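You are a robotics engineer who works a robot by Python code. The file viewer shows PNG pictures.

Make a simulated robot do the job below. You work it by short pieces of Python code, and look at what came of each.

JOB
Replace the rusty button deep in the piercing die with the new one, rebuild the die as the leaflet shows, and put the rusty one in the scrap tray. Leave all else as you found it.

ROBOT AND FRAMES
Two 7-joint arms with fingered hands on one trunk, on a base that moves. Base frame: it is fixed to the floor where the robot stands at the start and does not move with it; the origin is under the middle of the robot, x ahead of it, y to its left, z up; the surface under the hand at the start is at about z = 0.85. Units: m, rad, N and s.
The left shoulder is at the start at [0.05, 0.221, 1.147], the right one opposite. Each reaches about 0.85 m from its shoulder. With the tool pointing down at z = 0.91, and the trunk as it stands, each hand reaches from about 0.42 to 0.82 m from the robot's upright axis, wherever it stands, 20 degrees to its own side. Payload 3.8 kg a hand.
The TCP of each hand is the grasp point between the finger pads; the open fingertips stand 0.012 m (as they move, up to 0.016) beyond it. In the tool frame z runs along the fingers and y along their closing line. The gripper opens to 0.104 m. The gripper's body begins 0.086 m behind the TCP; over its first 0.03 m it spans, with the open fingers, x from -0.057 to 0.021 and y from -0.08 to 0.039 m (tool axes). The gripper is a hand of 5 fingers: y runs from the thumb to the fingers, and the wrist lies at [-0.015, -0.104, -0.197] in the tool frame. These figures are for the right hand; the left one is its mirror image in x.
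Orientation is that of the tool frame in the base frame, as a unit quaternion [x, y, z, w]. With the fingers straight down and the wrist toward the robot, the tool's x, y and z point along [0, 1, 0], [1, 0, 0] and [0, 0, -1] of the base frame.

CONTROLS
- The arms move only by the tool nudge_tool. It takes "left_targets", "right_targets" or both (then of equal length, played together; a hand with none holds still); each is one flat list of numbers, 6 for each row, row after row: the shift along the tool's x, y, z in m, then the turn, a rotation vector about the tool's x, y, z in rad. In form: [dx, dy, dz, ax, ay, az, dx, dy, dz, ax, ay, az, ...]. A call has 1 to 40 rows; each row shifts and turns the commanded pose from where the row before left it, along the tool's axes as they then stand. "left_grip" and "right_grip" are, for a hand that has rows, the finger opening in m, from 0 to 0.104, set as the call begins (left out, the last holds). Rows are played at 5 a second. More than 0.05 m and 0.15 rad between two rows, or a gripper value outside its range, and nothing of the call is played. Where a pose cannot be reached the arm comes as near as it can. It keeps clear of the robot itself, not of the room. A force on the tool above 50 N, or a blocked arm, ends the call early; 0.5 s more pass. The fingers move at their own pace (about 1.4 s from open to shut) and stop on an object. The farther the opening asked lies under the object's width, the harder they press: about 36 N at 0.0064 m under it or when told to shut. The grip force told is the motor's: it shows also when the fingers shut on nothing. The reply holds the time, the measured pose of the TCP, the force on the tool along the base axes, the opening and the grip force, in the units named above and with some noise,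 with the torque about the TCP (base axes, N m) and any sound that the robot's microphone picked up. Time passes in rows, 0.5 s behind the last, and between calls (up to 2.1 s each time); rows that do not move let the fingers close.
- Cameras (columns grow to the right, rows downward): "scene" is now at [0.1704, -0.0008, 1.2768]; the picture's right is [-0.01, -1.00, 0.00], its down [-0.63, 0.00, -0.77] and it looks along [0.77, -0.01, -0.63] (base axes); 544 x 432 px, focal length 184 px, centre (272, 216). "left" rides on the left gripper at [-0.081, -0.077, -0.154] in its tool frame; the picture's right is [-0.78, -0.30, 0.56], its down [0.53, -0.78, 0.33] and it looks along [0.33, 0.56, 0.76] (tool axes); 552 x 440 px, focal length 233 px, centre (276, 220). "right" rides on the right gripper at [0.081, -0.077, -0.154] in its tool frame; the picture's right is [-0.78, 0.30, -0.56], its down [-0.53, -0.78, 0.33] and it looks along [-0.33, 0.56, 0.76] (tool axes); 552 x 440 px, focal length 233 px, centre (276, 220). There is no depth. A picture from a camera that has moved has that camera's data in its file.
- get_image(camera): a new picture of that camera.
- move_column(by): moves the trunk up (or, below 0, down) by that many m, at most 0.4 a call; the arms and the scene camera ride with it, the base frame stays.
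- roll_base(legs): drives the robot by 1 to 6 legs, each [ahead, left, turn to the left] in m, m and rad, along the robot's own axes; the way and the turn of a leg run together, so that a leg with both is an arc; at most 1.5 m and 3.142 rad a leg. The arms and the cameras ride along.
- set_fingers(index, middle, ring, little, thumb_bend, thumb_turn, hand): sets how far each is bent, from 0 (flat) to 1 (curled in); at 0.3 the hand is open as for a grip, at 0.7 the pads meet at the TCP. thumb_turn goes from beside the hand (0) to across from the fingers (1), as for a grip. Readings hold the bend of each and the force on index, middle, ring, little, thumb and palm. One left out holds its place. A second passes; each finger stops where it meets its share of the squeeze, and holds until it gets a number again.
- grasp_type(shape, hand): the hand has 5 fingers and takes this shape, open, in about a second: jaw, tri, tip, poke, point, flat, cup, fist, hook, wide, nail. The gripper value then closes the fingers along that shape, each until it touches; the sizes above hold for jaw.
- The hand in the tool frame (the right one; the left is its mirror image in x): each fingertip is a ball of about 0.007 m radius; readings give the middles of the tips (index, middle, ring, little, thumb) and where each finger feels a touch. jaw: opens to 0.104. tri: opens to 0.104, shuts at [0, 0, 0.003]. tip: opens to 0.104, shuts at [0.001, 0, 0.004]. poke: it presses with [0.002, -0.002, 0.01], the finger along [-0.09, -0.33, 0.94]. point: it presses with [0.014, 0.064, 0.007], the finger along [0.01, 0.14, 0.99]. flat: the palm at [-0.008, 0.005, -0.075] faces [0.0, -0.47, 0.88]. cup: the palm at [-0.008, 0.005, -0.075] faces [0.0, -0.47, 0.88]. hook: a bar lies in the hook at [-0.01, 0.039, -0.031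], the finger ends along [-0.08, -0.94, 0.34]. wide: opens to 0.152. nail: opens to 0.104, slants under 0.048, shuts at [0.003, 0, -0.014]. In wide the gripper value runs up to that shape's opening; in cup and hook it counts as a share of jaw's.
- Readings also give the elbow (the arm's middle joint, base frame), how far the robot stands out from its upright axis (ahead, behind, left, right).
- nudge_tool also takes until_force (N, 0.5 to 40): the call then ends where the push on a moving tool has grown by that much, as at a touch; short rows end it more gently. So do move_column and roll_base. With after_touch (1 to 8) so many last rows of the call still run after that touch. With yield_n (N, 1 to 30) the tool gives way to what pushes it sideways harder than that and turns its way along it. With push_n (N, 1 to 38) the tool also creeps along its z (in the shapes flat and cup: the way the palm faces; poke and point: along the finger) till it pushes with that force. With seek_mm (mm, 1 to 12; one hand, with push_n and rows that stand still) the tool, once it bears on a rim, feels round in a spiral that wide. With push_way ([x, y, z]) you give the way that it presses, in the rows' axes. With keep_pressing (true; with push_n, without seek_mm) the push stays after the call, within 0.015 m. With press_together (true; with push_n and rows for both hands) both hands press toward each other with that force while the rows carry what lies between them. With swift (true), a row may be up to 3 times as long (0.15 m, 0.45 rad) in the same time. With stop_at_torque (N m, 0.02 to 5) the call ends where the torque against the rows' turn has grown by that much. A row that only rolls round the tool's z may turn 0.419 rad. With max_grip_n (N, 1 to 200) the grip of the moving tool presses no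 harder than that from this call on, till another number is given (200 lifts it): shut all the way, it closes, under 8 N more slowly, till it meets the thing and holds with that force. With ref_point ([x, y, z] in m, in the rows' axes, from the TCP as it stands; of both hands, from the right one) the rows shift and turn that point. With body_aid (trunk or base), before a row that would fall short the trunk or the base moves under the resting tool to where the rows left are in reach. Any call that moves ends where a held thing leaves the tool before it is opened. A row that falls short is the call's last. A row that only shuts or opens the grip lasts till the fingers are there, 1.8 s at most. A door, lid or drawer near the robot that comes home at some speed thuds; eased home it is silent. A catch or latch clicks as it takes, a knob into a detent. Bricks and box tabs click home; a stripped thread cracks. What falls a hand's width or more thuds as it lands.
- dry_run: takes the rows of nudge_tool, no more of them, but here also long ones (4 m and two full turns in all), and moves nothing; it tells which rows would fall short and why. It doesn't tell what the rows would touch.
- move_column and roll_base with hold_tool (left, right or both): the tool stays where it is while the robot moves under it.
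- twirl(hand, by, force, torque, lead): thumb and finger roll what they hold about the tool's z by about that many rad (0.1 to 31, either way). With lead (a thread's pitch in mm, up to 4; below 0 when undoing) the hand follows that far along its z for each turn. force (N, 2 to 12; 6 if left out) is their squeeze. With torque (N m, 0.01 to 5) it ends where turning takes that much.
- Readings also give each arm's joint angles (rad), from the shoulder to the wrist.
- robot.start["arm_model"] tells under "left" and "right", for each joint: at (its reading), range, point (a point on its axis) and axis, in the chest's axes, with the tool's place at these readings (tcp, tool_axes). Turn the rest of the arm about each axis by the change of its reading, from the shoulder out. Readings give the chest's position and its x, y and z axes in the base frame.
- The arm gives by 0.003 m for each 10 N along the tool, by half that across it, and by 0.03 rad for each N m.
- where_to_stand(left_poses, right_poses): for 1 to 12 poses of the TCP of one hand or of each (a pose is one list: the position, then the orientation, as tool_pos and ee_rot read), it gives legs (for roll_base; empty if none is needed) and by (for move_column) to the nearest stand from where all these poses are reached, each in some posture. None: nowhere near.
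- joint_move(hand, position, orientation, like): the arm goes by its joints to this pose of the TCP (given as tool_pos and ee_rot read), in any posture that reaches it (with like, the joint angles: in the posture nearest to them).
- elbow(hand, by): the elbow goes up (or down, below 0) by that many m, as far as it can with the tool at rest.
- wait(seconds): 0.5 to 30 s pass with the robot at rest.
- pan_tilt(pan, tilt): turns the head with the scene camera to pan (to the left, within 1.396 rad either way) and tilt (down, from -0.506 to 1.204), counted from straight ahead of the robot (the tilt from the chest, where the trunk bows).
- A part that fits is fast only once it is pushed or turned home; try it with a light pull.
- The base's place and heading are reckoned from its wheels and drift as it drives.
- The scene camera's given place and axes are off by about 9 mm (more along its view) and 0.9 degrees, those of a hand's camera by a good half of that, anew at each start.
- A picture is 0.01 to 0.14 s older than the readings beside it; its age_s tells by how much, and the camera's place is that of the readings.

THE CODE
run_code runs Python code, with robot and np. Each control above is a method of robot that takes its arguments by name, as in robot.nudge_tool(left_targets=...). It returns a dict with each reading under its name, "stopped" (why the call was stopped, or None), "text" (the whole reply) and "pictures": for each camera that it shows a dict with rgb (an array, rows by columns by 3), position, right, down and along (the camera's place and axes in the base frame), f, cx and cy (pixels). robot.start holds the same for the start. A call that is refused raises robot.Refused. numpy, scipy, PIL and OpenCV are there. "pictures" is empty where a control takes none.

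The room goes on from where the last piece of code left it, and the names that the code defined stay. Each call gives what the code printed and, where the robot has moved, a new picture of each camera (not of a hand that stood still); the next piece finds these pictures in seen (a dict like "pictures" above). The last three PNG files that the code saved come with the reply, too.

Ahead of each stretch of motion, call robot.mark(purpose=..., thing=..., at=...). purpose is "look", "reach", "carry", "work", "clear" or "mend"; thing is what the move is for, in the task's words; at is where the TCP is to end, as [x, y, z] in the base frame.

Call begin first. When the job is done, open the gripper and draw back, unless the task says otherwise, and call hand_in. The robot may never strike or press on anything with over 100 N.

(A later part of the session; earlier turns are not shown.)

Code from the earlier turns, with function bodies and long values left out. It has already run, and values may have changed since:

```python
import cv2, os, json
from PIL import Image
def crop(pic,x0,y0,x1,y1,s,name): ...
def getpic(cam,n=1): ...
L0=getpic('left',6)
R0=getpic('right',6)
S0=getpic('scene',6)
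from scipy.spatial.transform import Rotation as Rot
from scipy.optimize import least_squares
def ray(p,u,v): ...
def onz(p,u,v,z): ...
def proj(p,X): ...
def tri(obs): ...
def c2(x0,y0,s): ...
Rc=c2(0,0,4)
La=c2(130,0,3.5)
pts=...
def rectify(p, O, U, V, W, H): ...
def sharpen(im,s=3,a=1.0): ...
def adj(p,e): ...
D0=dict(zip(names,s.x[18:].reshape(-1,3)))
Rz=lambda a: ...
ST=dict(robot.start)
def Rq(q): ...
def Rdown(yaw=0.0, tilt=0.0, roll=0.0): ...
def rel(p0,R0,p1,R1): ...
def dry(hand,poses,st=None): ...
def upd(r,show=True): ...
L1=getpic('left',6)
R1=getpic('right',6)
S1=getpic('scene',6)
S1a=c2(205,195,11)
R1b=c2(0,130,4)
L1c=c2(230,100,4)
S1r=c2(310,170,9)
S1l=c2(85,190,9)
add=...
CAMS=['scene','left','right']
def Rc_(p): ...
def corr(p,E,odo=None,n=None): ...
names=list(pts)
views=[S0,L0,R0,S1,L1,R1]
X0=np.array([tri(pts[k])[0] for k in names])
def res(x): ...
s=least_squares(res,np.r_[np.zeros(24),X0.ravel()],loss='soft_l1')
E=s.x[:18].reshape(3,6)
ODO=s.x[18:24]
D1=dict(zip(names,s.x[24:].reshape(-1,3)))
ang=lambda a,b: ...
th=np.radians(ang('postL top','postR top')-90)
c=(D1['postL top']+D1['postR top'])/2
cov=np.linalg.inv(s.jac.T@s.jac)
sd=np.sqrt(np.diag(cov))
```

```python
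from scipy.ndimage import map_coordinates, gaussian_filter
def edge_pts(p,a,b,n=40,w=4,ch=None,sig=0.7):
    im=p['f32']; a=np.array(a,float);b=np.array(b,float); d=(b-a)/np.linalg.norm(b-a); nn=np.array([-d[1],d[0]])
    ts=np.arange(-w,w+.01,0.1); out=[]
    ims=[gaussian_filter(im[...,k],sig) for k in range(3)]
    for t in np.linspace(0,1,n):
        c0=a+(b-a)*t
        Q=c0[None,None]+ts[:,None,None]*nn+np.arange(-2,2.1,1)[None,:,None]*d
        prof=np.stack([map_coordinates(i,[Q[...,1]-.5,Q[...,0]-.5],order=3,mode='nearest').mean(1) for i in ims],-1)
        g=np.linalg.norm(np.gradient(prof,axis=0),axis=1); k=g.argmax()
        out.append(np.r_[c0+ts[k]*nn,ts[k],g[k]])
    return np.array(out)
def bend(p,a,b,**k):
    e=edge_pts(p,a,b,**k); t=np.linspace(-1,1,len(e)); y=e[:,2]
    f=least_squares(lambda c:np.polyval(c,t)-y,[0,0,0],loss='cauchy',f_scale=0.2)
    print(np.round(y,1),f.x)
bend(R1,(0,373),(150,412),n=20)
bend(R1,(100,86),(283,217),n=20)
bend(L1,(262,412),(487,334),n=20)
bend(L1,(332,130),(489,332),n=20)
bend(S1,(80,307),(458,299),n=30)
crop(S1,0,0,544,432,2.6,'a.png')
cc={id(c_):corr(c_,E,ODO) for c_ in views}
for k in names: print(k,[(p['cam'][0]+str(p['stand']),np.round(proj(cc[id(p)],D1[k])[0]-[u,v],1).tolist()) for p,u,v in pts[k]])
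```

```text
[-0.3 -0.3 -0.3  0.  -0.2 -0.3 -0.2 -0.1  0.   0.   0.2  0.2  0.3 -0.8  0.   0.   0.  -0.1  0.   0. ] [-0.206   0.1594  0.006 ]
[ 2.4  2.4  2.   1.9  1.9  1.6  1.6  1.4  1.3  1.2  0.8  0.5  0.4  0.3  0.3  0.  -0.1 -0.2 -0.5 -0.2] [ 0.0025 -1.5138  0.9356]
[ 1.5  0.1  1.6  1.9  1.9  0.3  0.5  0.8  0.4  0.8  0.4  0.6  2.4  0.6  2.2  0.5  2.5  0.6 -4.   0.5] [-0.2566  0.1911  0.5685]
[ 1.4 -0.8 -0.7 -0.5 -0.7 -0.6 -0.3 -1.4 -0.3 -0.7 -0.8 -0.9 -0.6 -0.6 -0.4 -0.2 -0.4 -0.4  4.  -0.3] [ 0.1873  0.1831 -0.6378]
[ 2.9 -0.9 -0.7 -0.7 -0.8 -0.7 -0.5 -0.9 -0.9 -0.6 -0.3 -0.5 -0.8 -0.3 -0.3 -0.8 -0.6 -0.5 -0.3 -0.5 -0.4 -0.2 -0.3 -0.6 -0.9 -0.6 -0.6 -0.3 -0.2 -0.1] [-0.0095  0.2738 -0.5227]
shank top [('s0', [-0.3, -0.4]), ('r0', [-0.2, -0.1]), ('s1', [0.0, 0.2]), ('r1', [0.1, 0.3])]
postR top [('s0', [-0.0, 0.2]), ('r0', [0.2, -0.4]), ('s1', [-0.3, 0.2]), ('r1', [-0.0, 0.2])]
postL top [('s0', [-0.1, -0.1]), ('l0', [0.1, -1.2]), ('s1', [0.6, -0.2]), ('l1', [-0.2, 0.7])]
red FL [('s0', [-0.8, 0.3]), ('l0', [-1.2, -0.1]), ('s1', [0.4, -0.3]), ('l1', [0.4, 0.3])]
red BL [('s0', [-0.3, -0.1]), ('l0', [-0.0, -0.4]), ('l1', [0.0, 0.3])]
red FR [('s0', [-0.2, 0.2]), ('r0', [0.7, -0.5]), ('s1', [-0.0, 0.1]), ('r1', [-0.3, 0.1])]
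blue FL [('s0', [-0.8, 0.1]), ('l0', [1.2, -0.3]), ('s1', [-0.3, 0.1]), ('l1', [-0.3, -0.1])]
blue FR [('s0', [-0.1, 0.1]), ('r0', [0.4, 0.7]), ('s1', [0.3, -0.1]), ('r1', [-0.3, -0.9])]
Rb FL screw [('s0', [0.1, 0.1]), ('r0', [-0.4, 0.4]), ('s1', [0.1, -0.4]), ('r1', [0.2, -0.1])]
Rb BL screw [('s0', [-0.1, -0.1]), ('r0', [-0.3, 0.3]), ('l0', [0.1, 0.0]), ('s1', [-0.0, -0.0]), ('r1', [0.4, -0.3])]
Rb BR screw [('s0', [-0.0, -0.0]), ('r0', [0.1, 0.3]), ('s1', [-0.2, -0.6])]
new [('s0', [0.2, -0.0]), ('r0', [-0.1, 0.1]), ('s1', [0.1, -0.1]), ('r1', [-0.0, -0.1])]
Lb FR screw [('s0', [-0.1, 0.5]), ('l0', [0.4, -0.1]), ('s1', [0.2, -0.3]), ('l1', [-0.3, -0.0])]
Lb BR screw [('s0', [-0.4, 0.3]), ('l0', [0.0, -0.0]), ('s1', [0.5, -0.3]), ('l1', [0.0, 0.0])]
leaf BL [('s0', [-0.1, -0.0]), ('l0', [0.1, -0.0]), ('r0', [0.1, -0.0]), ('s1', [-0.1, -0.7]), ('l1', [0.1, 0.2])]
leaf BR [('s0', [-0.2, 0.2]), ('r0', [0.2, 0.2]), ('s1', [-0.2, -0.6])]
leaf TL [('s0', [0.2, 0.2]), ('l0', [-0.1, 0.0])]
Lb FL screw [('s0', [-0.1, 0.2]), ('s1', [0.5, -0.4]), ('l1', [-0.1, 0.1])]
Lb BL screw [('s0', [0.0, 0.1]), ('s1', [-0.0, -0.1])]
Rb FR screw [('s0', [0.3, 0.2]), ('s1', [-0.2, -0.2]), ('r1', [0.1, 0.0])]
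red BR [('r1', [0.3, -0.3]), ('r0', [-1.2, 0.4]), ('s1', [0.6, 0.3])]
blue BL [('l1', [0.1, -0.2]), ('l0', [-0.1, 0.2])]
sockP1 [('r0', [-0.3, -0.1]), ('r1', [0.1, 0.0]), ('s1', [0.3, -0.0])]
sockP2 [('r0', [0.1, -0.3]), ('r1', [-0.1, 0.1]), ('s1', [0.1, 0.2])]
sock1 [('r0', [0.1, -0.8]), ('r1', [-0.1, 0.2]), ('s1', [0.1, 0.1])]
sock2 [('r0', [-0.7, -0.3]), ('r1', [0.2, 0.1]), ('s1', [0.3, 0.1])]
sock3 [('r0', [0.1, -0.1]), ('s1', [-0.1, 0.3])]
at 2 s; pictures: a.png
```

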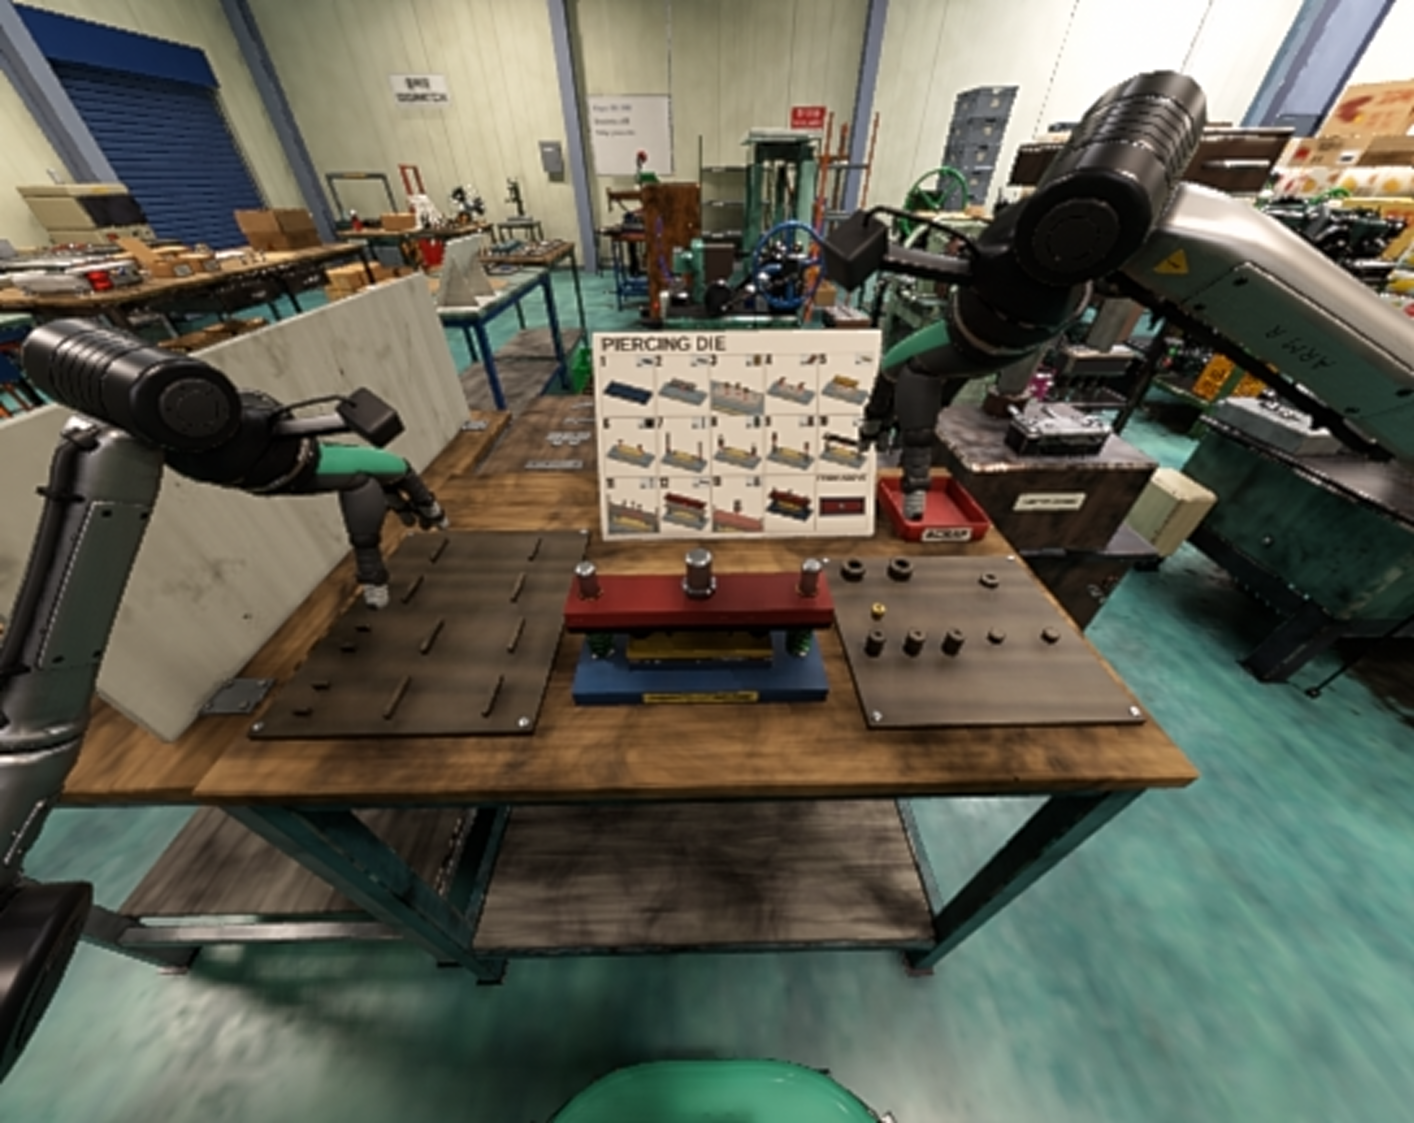

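```python
from scipy.spatial.transform import Slerp
TH=np.radians(22.1); C0=np.array([0.5790,0.0405,0.0]); RW=Rz(TH)
def W(p): return C0+RW@np.array(p,float)
def T(p): return (np.array(p,float)-C0)@RW
def RT(yaw=0,tilt=0,roll=0): return RW@Rdown(yaw,tilt,roll)
def meas(h): return np.array(ST[h+'_tool_pos']),Rq(ST[h+'_ee_rot'])
CMD={h:meas(h) for h in('left','right')}
def rv_err(R,Rref=None):
    Rref=RT() if Rref is None else Rref
    return RW.T@Rot.from_matrix(R@Rref.T).as_rotvec()
def path(p0,R0,way,vmax=0.04,wmax=0.12,rad=0.03,n=None):
    """way: list of (pos_base,R). Rounded corners, eased ends. Returns the list of poses, one per row."""
    P=[np.array(p0,float)]+[np.array(w[0],float) for w in way]; Rs=[R0]+[w[1] for w in way]
    seg=[max(np.linalg.norm(P[i+1]-P[i]),np.linalg.norm(Rot.from_matrix(Rs[i].T@Rs[i+1]).as_rotvec())*vmax/wmax,1e-6) for i in range(len(way))]
    S=np.r_[0,np.cumsum(seg)]; sl=Slerp(S,Rot.from_matrix(np.array(Rs)))
    lin=lambda s:np.array([np.interp(s,S,[p[k] for p in P]) for k in range(3)])
    def at(s):
        s=min(max(s,0),S[-1])
        for i in range(1,len(S)-1):
            r=min(rad,seg[i-1]/2,seg[i]/2)
            if abs(s-S[i])<r:
                t=(s-S[i]+r)/(2*r); return (1-t)**2*lin(S[i]-r)+2*t*(1-t)*P[i]+t*t*lin(S[i]+r),sl([s])[0].as_matrix()
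        return lin(s),sl([s])[0].as_matrix()
    if n is None: n=max(1,int(np.ceil(S[-1]/vmax+ (1.6 if S[-1]>vmax*0.6 else 0))))
    w=np.ones(n)
    if n>=5: w[0]=w[-1]=0.4; w[1]=w[-2]=0.8
    elif n>=3: w[0]=w[-1]=0.5
    ss=np.cumsum(w)/w.sum()*S[-1]
    return [at(s) for s in ss]
def rows_of(p,R,poses):
    out=[]
    for p1,R1 in poses: out+=rel(p,R,p1,R1); p,R=p1,R1
    return [float(x) for x in out]
def plan(left=None,right=None,hold=0,**k):
    ps={}
    for h,w in(('left',left),('right',right)):
        if w is not None: ps[h]=path(*CMD[h],w,**k)
    n=max(len(v) for v in ps.values())
    for h,w in(('left',left),('right',right)):
        if w is not None:
            if len(ps[h])<n: ps[h]=path(*CMD[h],w,**{**k,'n':n})
            ps[h]=ps[h]+[ps[h][-1]]*hold
    return ps
def status(hs=('left','right')):
    for h in hs:
        p,R=meas(h)
        print(h,'T',T(p),'rot',rv_err(R),'| meas-cmd',RW.T@(p-CMD[h][0]),rv_err(R,CMD[h][1]))
        print('   F',RW.T@np.array(ST[h+'_force']),'M',RW.T@np.array(ST[h+'_wrist_torque']),'w',ST[h+'_width'],'gf',ST[h+'_gripper_force'],ST[h+'_shape'],'ff',ST[h+'_finger forces'],'q',ST[h+'_joint angles'],'elb',T(ST[h+'_elbow']))
KNOWN=set(robot.start.keys())
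def extra(r):
    print('t',r.get('time_s'),'stopped:',r['stopped'],{k:v for k,v in r.items() if k not in KNOWN})
def go(left=None,right=None,dry=False,hold=0,vmax=0.04,wmax=0.12,rad=0.03,n=None,**kw):
    ps=plan(left,right,hold=hold,vmax=vmax,wmax=wmax,rad=rad,n=n)
    return play(ps,dry=dry,**kw)
def play(ps,dry=False,**kw):
    args={h+'_targets':rows_of(*CMD[h],ps[h]) for h in ps}
    if dry:
        r=robot.dry_run(**args); print(len(next(iter(ps.values()))),'rows:',r['text']); return r
    r=upd(robot.nudge_tool(**args,**kw),show=False)
    for h in ps:
        CMD[h]=ps[h][-1]
        if r['stopped'] or 'push_n' in kw or 'yield_n' in kw: CMD[h]=meas(h)
    extra(r); status(list(ps)); return r
def mark(purpose,thing,pT): robot.mark(purpose=purpose,thing=thing,at=[round(float(x),4) for x in W(pT)])
status()
lw=[(W([0,0.19,1.05]),RT()),(W([0,0.0,1.045]),RT())]
rw=[(W([-0.01,-0.28,1.02]),RT(0.6))]
go(lw,rw,dry=True)
```

```text
left T [0.0061 0.2831 1.0109] rot [ 0.0017  0.0011 -0.0042] | meas-cmd [0. 0. 0.] [0. 0. 0.]
   F [-0.356  -0.6109  0.1   ] M [ 0.0148 -0.0168 -0.02  ] w 0.1036 gf 0.1 jaw ff [0.0, 0.1, 0.0, 0.0, 0.1, 0.0] q [0.721, 0.691, -0.089, 2.072, 0.707, -1.838, 0.389] elb [-0.3063  0.4023  0.9715]
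right T [ 0.0076 -0.1627  1.0934] rot [ 0.0005  0.0028 -0.0059] | meas-cmd [0. 0. 0.] [0. 0. 0.]
   F [-0.2577  0.4284 -0.8   ] M [-0.0075 -0.0185  0.    ] w 0.1033 gf 0.1 jaw ff [0.1, 0.0, 0.0, 0.0, 0.0, 0.0] q [1.62, 0.867, -1.026, 1.988, -2.009, 1.696, -2.178] elb [-0.2497 -0.4278  1.1425]
9 rows: right hand would fall short: row 8, 9 (row 8: joint 7 at its end (1 is at the shoulder); short by 0.009 m and 0.035 rad; another posture of the arm reaches the last pose; with body_aid the robot looks for a place from which the rows are in reach)
left fingertips at the last pose, as now bent (base frame): [[0.634, 0.057, 1.043], [0.628, 0.073, 1.042], [0.623, 0.09, 1.046], [0.614, 0.102, 1.065], [0.523, 0.019, 1.044]]
right fingertips at the last pose, as now bent (base frame): [[0.701, -0.17, 1.018], [0.716, -0.178, 1.017], [0.73, -0.187, 1.021], [0.741, -0.197, 1.04], [0.641, -0.27, 1.019]]
at 2 s; pictures: scene
```

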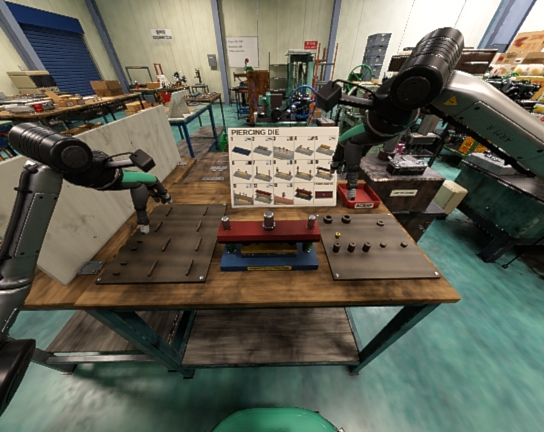

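```python
AM=robot.start['arm_model']
def fk(h,q,st=None):
    st=st or ST; m=AM[h]; R=np.eye(3); t=np.zeros(3); J=[]
    for a,pt,q0,qi in zip(m['axis'],m['point'],m['at'],q):
        a=np.array(a)/np.linalg.norm(a); pt=np.array(pt); J.append(R@pt+t)
        Ri=Rot.from_rotvec(a*(qi-q0)).as_matrix(); t=t+R@(pt-Ri@pt); R=R@Ri
    Cx=np.array(st['chest axes']).T; cp=np.array(st['chest position'])
    Rt=Cx@R@np.array(m['tool_axes']).T; U,_,Vt=np.linalg.svd(Rt)
    return cp+Cx@(R@np.array(m['tcp'])+t),U@Vt,[cp+Cx@j for j in J]
def ik(h,p,R,q0,wm=0.002):
    rg=np.array(AM[h]['range']); q0=np.array(q0)
    def f(q):
        pp,RR,_=fk(h,q); u=(q-rg.mean(1))/(np.diff(rg)[:,0]/2)
        return np.r_[(pp-p)*10,Rot.from_matrix(RR.T@R).as_rotvec()*3,wm*10*u**6,0.003*(q-q0)]
    s=least_squares(f,np.clip(q0,rg[:,0]+1e-3,rg[:,1]-1e-3),bounds=(rg[:,0],rg[:,1]))
    return s.x,np.linalg.norm(s.fun[:6]),np.minimum(s.x-rg[:,0],rg[:,1]-s.x).min()
for h in('left','right'):
    p,R,J=fk(h,ST[h+'_joint angles']); print(h,p-meas(h)[0],rv_err(R,meas(h)[1]))
for h,L in (('left',[((0,0,1.045),0),((0,0,0.95),0),((0,0,0.89),0),((0,-0.06,0.9),0),((0.2,0.318,0.88),0),((0.12,0.318,0.88),0),((0.03,0.27,0.88),0),((-0.05,0.27,0.88),0)]),('right',[((-0.01,-0.28,1.02),0.3),((0.06,-0.22,0.87),0),((0,0,0.89),0),((0,0.06,0.9),0),((0,0.06,1.02),0),((0,-0.33,0.87),0)])):
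    q=ST[h+'_joint angles']
    for p,y in L:
        q,e,m=ik(h,W(p),RT(y),q); print(h,p,y,np.round(q,2),round(e,4),round(m,2),T(fk(h,q)[2][3]))
rw=[(W([-0.01,-0.28,1.02]),RT(0.3))]
go(lw,rw,dry=True)
```

```text
left [-0.0005  0.0001 -0.    ] [0.0008 0.001  0.0004]
right [-0.0004  0.001   0.0002] [ 0.001  -0.0033  0.0016]
left (0, 0, 1.045) 0 [ 1.97  0.49 -1.56  1.87  1.19 -1.51  1.4 ] 0.0 0.5 [-0.1907  0.3319  1.2171]
left (0, 0, 0.95) 0 [ 1.87  0.5  -1.72  1.92  1.02 -1.38  1.52] 0.0 0.59 [-0.1842  0.3324  1.1843]
left (0, 0, 0.89) 0 [ 1.7   0.49 -1.73  1.9   0.85 -1.36  1.54] 0.0 0.61 [-0.1813  0.3312  1.1381]
left (0, -0.06, 0.9) 0 [ 1.74  0.29 -1.73  1.76  0.91 -1.39  1.59] 0.0 0.62 [-0.1645  0.2747  1.1492]
left (0.2, 0.318, 0.88) 0 [ 1.52  0.77 -1.46  1.07  1.23 -0.88  0.39] 0.0 1.03 [-0.2252  0.4014  1.1073]
left (0.12, 0.318, 0.88) 0 [ 1.44  1.05 -1.4   1.54  1.08 -0.94  0.61] 0.0 0.97 [-0.2873  0.4593  1.1056]
left (0.03, 0.27, 0.88) 0 [ 1.35  1.23 -1.37  1.98  0.91 -1.04  0.9 ] 0.0 0.53 [-0.3335  0.486   1.1088]
left (-0.05, 0.27, 0.88) 0 [ 1.27  1.46 -1.35  2.28  0.84 -1.04  1.03] 0.0001 0.23 [-0.3926  0.5071  1.1265]
right (-0.01, -0.28, 1.02) 0.3 [ 1.77  1.39 -1.42  2.06 -1.71  1.15 -2.73] 0.0002 0.27 [-0.375  -0.5038  1.1553]
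right (0.06, -0.22, 0.87) 0 [ 1.64  1.02 -1.71  1.86 -2.23  1.   -2.08] 0.0 0.63 [-0.28   -0.4565  1.1296]
right (0, 0, 0.89) 0 [ 1.83  0.45 -1.86  1.89 -2.22  1.28 -1.53] 0.0 0.62 [-0.1812 -0.3242  1.1703]
right (0, 0.06, 0.9) 0 [ 1.87  0.24 -1.87  1.75 -2.13  1.29 -1.48] 0.0 0.65 [-0.1675 -0.2663  1.184 ]
right (0, 0.06, 1.02) 0 [ 2.1   0.27 -1.76  1.74 -1.86  1.36 -1.62] 0.0 0.64 [-0.1858 -0.2722  1.2513]
right (0, -0.33, 0.87) 0 [ 1.62  1.42 -1.71  2.02 -2.15  0.88 -2.32] 0.0 0.49 [-0.3835 -0.506   1.1352]
9 rows: every row is in reach
left fingertips at the last pose, as now bent (base frame): [[0.634, 0.057, 1.043], [0.628, 0.073, 1.042], [0.623, 0.09, 1.046], [0.614, 0.102, 1.065], [0.523, 0.019, 1.044]]
right fingertips at the last pose, as now bent (base frame): [[0.715, -0.18, 1.018], [0.727, -0.192, 1.017], [0.737, -0.205, 1.021], [0.745, -0.218, 1.04], [0.628, -0.259, 1.019]]
at 2 s; pictures: scene
```

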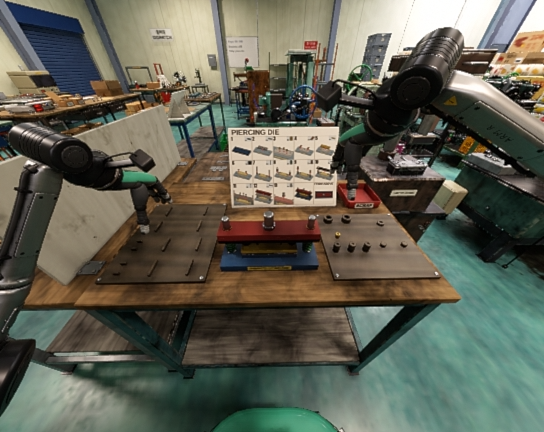

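```python
mark('reach','top shoe of the piercing die',[0,0,1.045])
r=go(lw,rw,left_grip=0.085)
VIEWS=[S0,L0,R0,S1,L1,R1]
def snap(cam,n=5):
    p=getpic(cam,n); p['cam']=cam; p['stand']=1; p['st']=dict(ST); VIEWS.append(p); return p
L2=snap('left');R2=snap('right');S2=snap('scene')
def full(p,name,s=2.6,g=1.0):
    im=(255*(p['f32']/255)**g).astype(np.uint8); crop(im,0,0,im.shape[1],im.shape[0],s,name)
full(L2,'a.png');full(R2,'b.png')
```

```text
t 4.1 stopped: None {"left joints allow a turn about the tool's z of": [2.793, -2.094], "right joints allow a turn about the tool's z of": [5.934, -0.175]}
left T [-0.0015  0.0006  1.0446] rot [ 0.0033  0.0022 -0.0031] | meas-cmd [-0.0015  0.0006 -0.0004] [ 0.0033  0.0022 -0.0031]
   F [-0.2257 -0.5559  0.7   ] M [0.0206 0.024  0.01  ] w 0.0847 gf 0.1 jaw ff [0.0, 0.0, 0.1, 0.0, 0.0, 0.0] q [1.494, 0.379, -1.072, 1.873, 0.822, -1.85, 1.182] elb [-0.1795  0.3027  1.1001]
right T [-0.0111 -0.2803  1.0207] rot [0.     0.     0.3052] | meas-cmd [-0.0011 -0.0003  0.0007] [-0.      0.      0.0052]
   F [-0.0578 -0.4082  1.    ] M [-0.0148  0.0168  0.02  ] w 0.1033 gf 0.1 jaw ff [0.1, 0.1, 0.0, 0.0, 0.0, 0.1] q [1.347, 1.349, -0.963, 2.054, -1.761, 1.229, -2.752] elb [-0.3704 -0.5003  1.1339]
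at 4 s; pictures: scene, right, left, a.png, b.png
```

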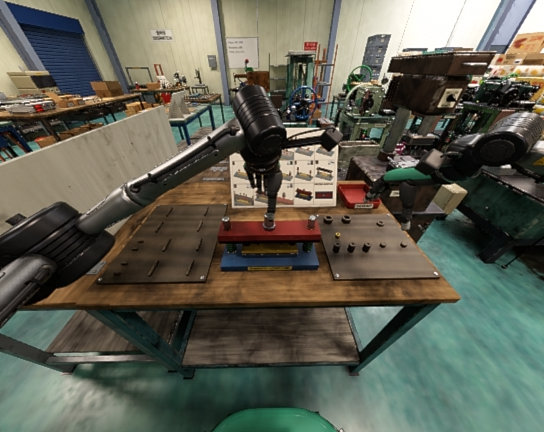

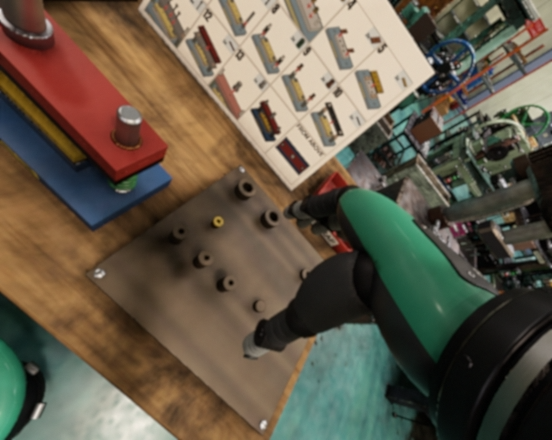

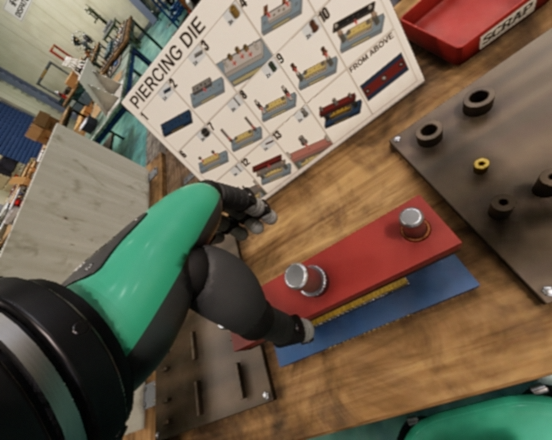

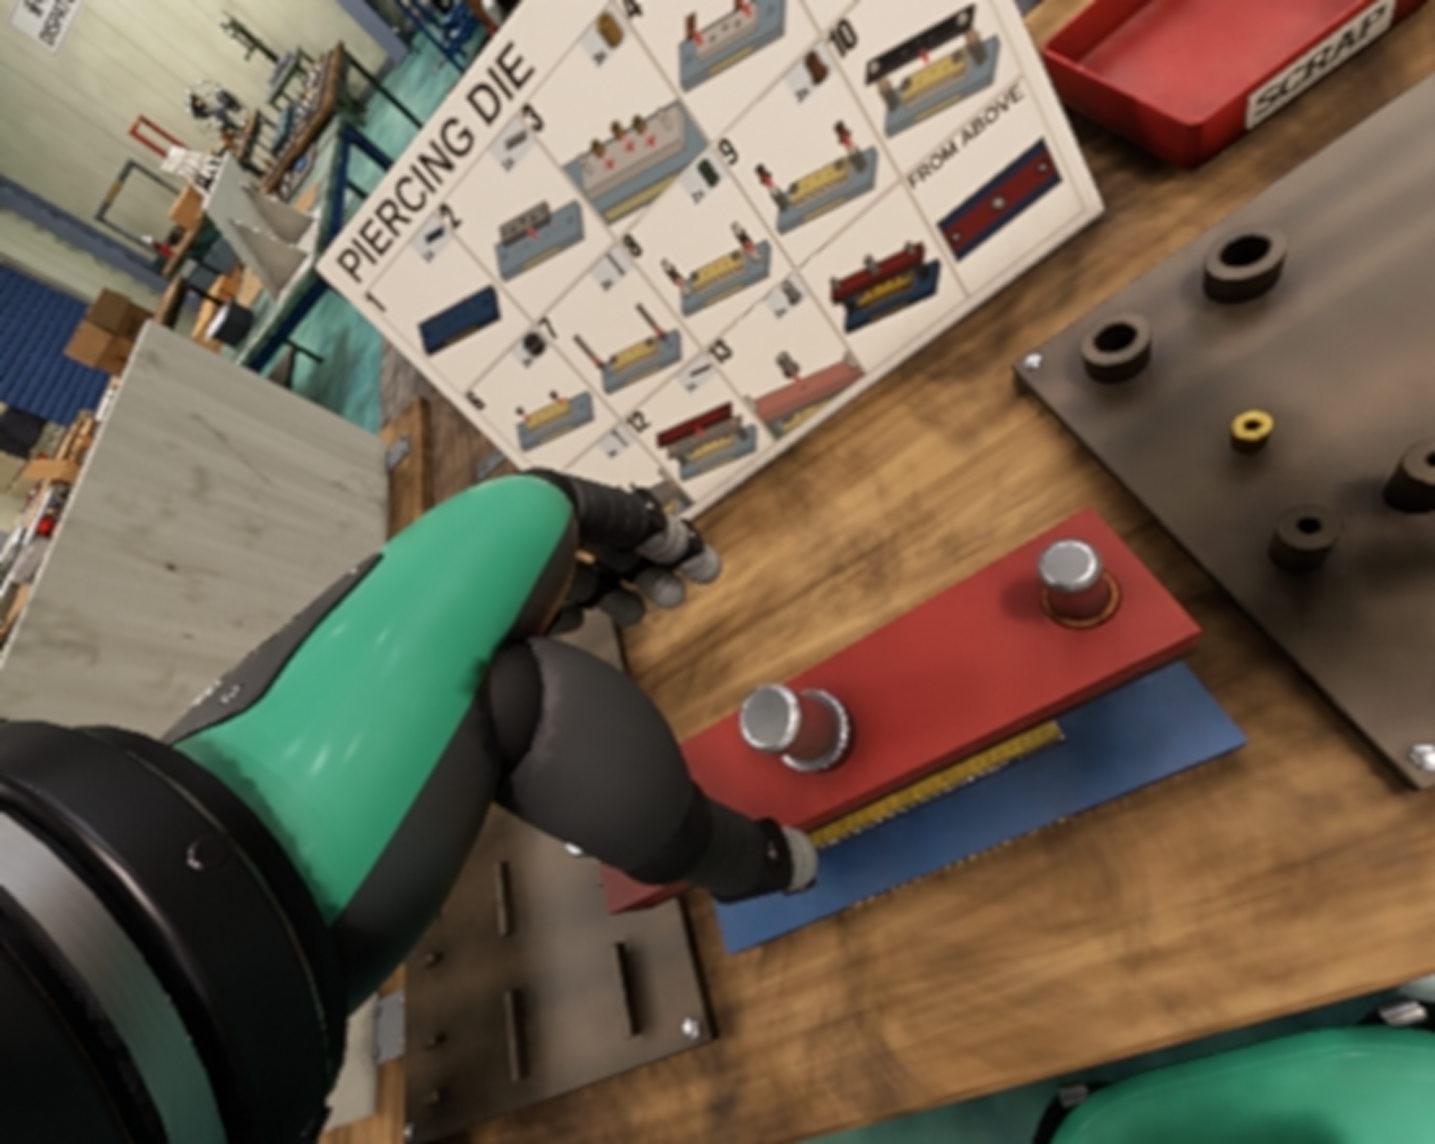

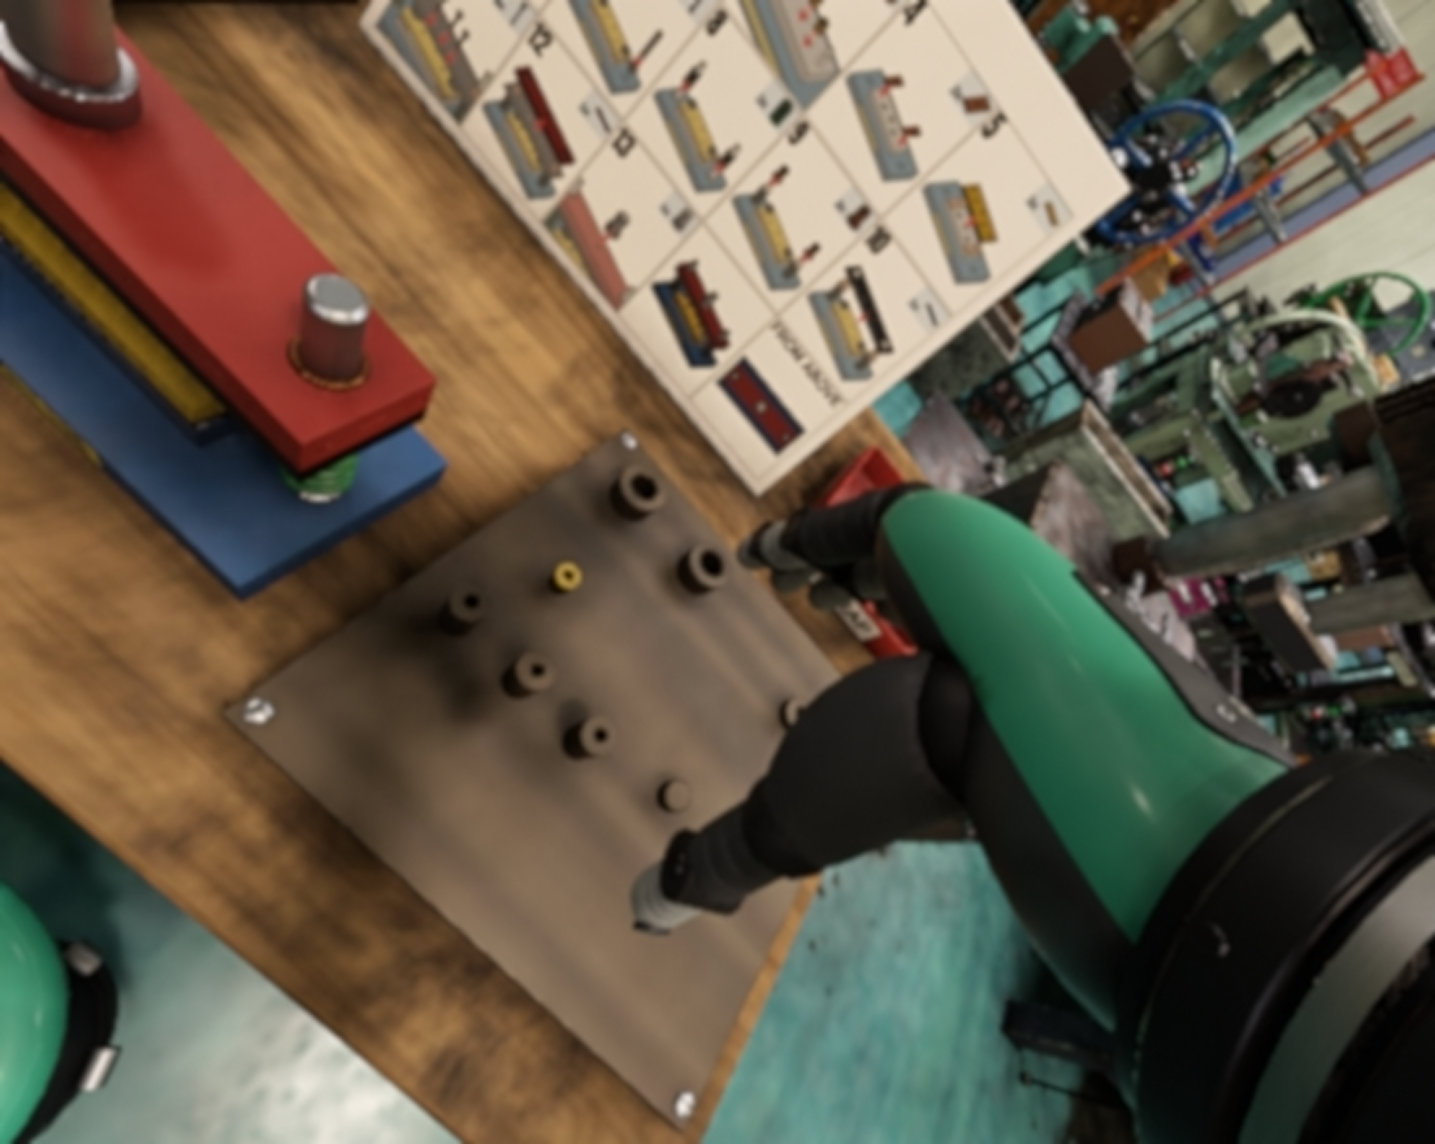

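```python
F=c2(0,0,2.6)
add={
'shank top':[(L2,*F(768,717))],
'postR top':[(L2,*F(1069,563)),(R2,*F(336,295))],
'red FL':[(L2,*F(609,911))],
'red FR':[(L2,*F(1203,630)),(R2,*F(302,446))],
'red BR':[(L2,*F(1090,506)),(R2,*F(437,382))],
'blue FL':[(L2,*F(729,953))],
'blue FR':[(L2,*F(1247,740)),(R2,*F(241,592))],
'Rb FL screw':[(R2,*F(258,711))],
'Rb BL screw':[(L2,*F(1032,361)),(R2,*F(629,440))],
'Rb FR screw':[(R2,*F(684,1104))],
'new':[(L2,*F(1253,424)),(R2,*F(568,575))],
'Lb FR screw':[(L2,*F(690,1027))],
'leaf BR':[(L2,*F(1105,211)),(R2,*F(757,496))],
'leaf TL':[(L2,*F(315,265))],
'leaf BL':[(R2,*F(357,24))],
'sockP1':[(L2,*F(1118,336)),(R2,*F(644,488))],
'sockP2':[(L2,*F(1247,251)),(R2,*F(711,565))],
'sock1':[(L2,*F(1309,526)),(R2,*F(471,601))],
'sock2':[(R2,*F(537,669))],
'sock3':[(R2,*F(600,735))],
}
for k,v in add.items(): pts.setdefault(k,[]).extend(v)
views=[S0,L0,R0,S1,L1,R1,L2,R2]
x0=np.r_[E.ravel(),ODO,np.array([D1[k] for k in names]).ravel()]
s=least_squares(res,x0,loss='soft_l1')
E=s.x[:18].reshape(3,6);ODO=s.x[18:24]
print(s.cost,len(s.fun)); print(E,ODO)
D1=dict(zip(names,s.x[24:].reshape(-1,3)))
cov=np.linalg.inv(s.jac.T@s.jac); sd=np.sqrt(np.diag(cov)); print(sd[:18].reshape(3,6))
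for i,k in enumerate(names): print(k,T(D1[k]),sd[24+3*i:27+3*i])
def topview(p,x0,x1,y0,y1,z,res=0.0005):
    # picture up = +x of the bench, picture right = -y
    return rectify(p,W([x1,y1,z]),RW@np.array([0,y0-y1,0]),RW@np.array([x0-x1,0,0]),int(round((y1-y0)/res)),int(round((x1-x0)/res)))
ims=[topview(corr(v,E,ODO),-0.16,0.28,-0.3,0.3,0.85,0.001) for v in (L0,R0,L1,R1,L2,R2)]
Image.fromarray(np.vstack([np.hstack(ims[:3]),np.hstack(ims[3:])])).save('a.png')
```

```text
78.8639645433214 288
[[-0.0017  0.0047 -0.0295  0.0025  0.002   0.0103]
 [ 0.0008 -0.0017 -0.0023  0.0052 -0.0025  0.0004]
 [-0.0032 -0.0023 -0.0016  0.0006 -0.0013  0.0037]] [ 0.0005 -0.0027  0.0003  0.0001  0.0006  0.0069]
[[0.0018 0.0027 0.0024 0.0027 0.0022 0.0013]
 [0.0019 0.0017 0.0026 0.0018 0.0026 0.0013]
 [0.0021 0.0014 0.0027 0.0022 0.0021 0.0016]]
shank top [-0.0019  0.003   1.0071] [0.0014 0.0011 0.0033]
postR top [-0.0028 -0.1066  0.996 ] [0.0013 0.001  0.0032]
postL top [-0.0006  0.1122  0.9959] [0.0014 0.001  0.0032]
red FL [-0.0278  0.1342  0.9612] [0.0013 0.001  0.0032]
red BL [0.0269 0.1341 0.9611] [0.0013 0.001  0.0032]
red FR [-0.0301 -0.1286  0.9612] [0.0013 0.001  0.0032]
blue FL [-0.0556  0.1381  0.8692] [0.0014 0.001  0.0032]
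blue FR [-0.0569 -0.1316  0.8692] [0.0013 0.001  0.0032]
Rb FL screw [-0.0838 -0.1753  0.8613] [0.0014 0.001  0.0032]
Rb BL screw [ 0.1676 -0.1762  0.8612] [0.0014 0.001  0.0032]
Rb BR screw [ 0.1681 -0.4427  0.8612] [0.0024 0.0015 0.0032]
new [ 0.0565 -0.2168  0.8756] [0.0013 0.0009 0.0034]
Lb FR screw [-0.0816  0.1823  0.8612] [0.0014 0.001  0.0032]
Lb BR screw [0.2502 0.1801 0.8612] [0.0017 0.0011 0.0032]
leaf BL [0.2389 0.152  0.8527] [0.0015 0.0012 0.0034]
leaf BR [ 0.2383 -0.2673  0.8519] [0.0027 0.001  0.004 ]
leaf TL [0.388  0.1518 1.113 ] [0.0026 0.0015 0.0035]
Lb FL screw [-0.0805  0.45    0.8612] [0.0015 0.0014 0.0032]
Lb BL screw [0.2506 0.4485 0.8612] [0.0025 0.0026 0.0032]
Rb FR screw [-0.0847 -0.4406  0.8612] [0.0014 0.0013 0.0032]
red BR [ 0.0249 -0.1288  0.9612] [0.0013 0.001  0.0032]
blue BL [0.0544 0.1373 0.8692] [0.0014 0.001  0.0032]
sockP1 [ 0.135  -0.2076  0.8793] [0.0015 0.0009 0.0036]
sockP2 [ 0.1353 -0.2721  0.878 ] [0.0017 0.001  0.0036]
sock1 [ 0.002  -0.1964  0.8878] [0.0013 0.001  0.0033]
sock2 [ 0.0016 -0.2417  0.8879] [0.0012 0.0011 0.0033]
sock3 [ 0.0014 -0.286   0.8878] [0.0014 0.001  0.0033]
at 4 s; pictures: a.png
```

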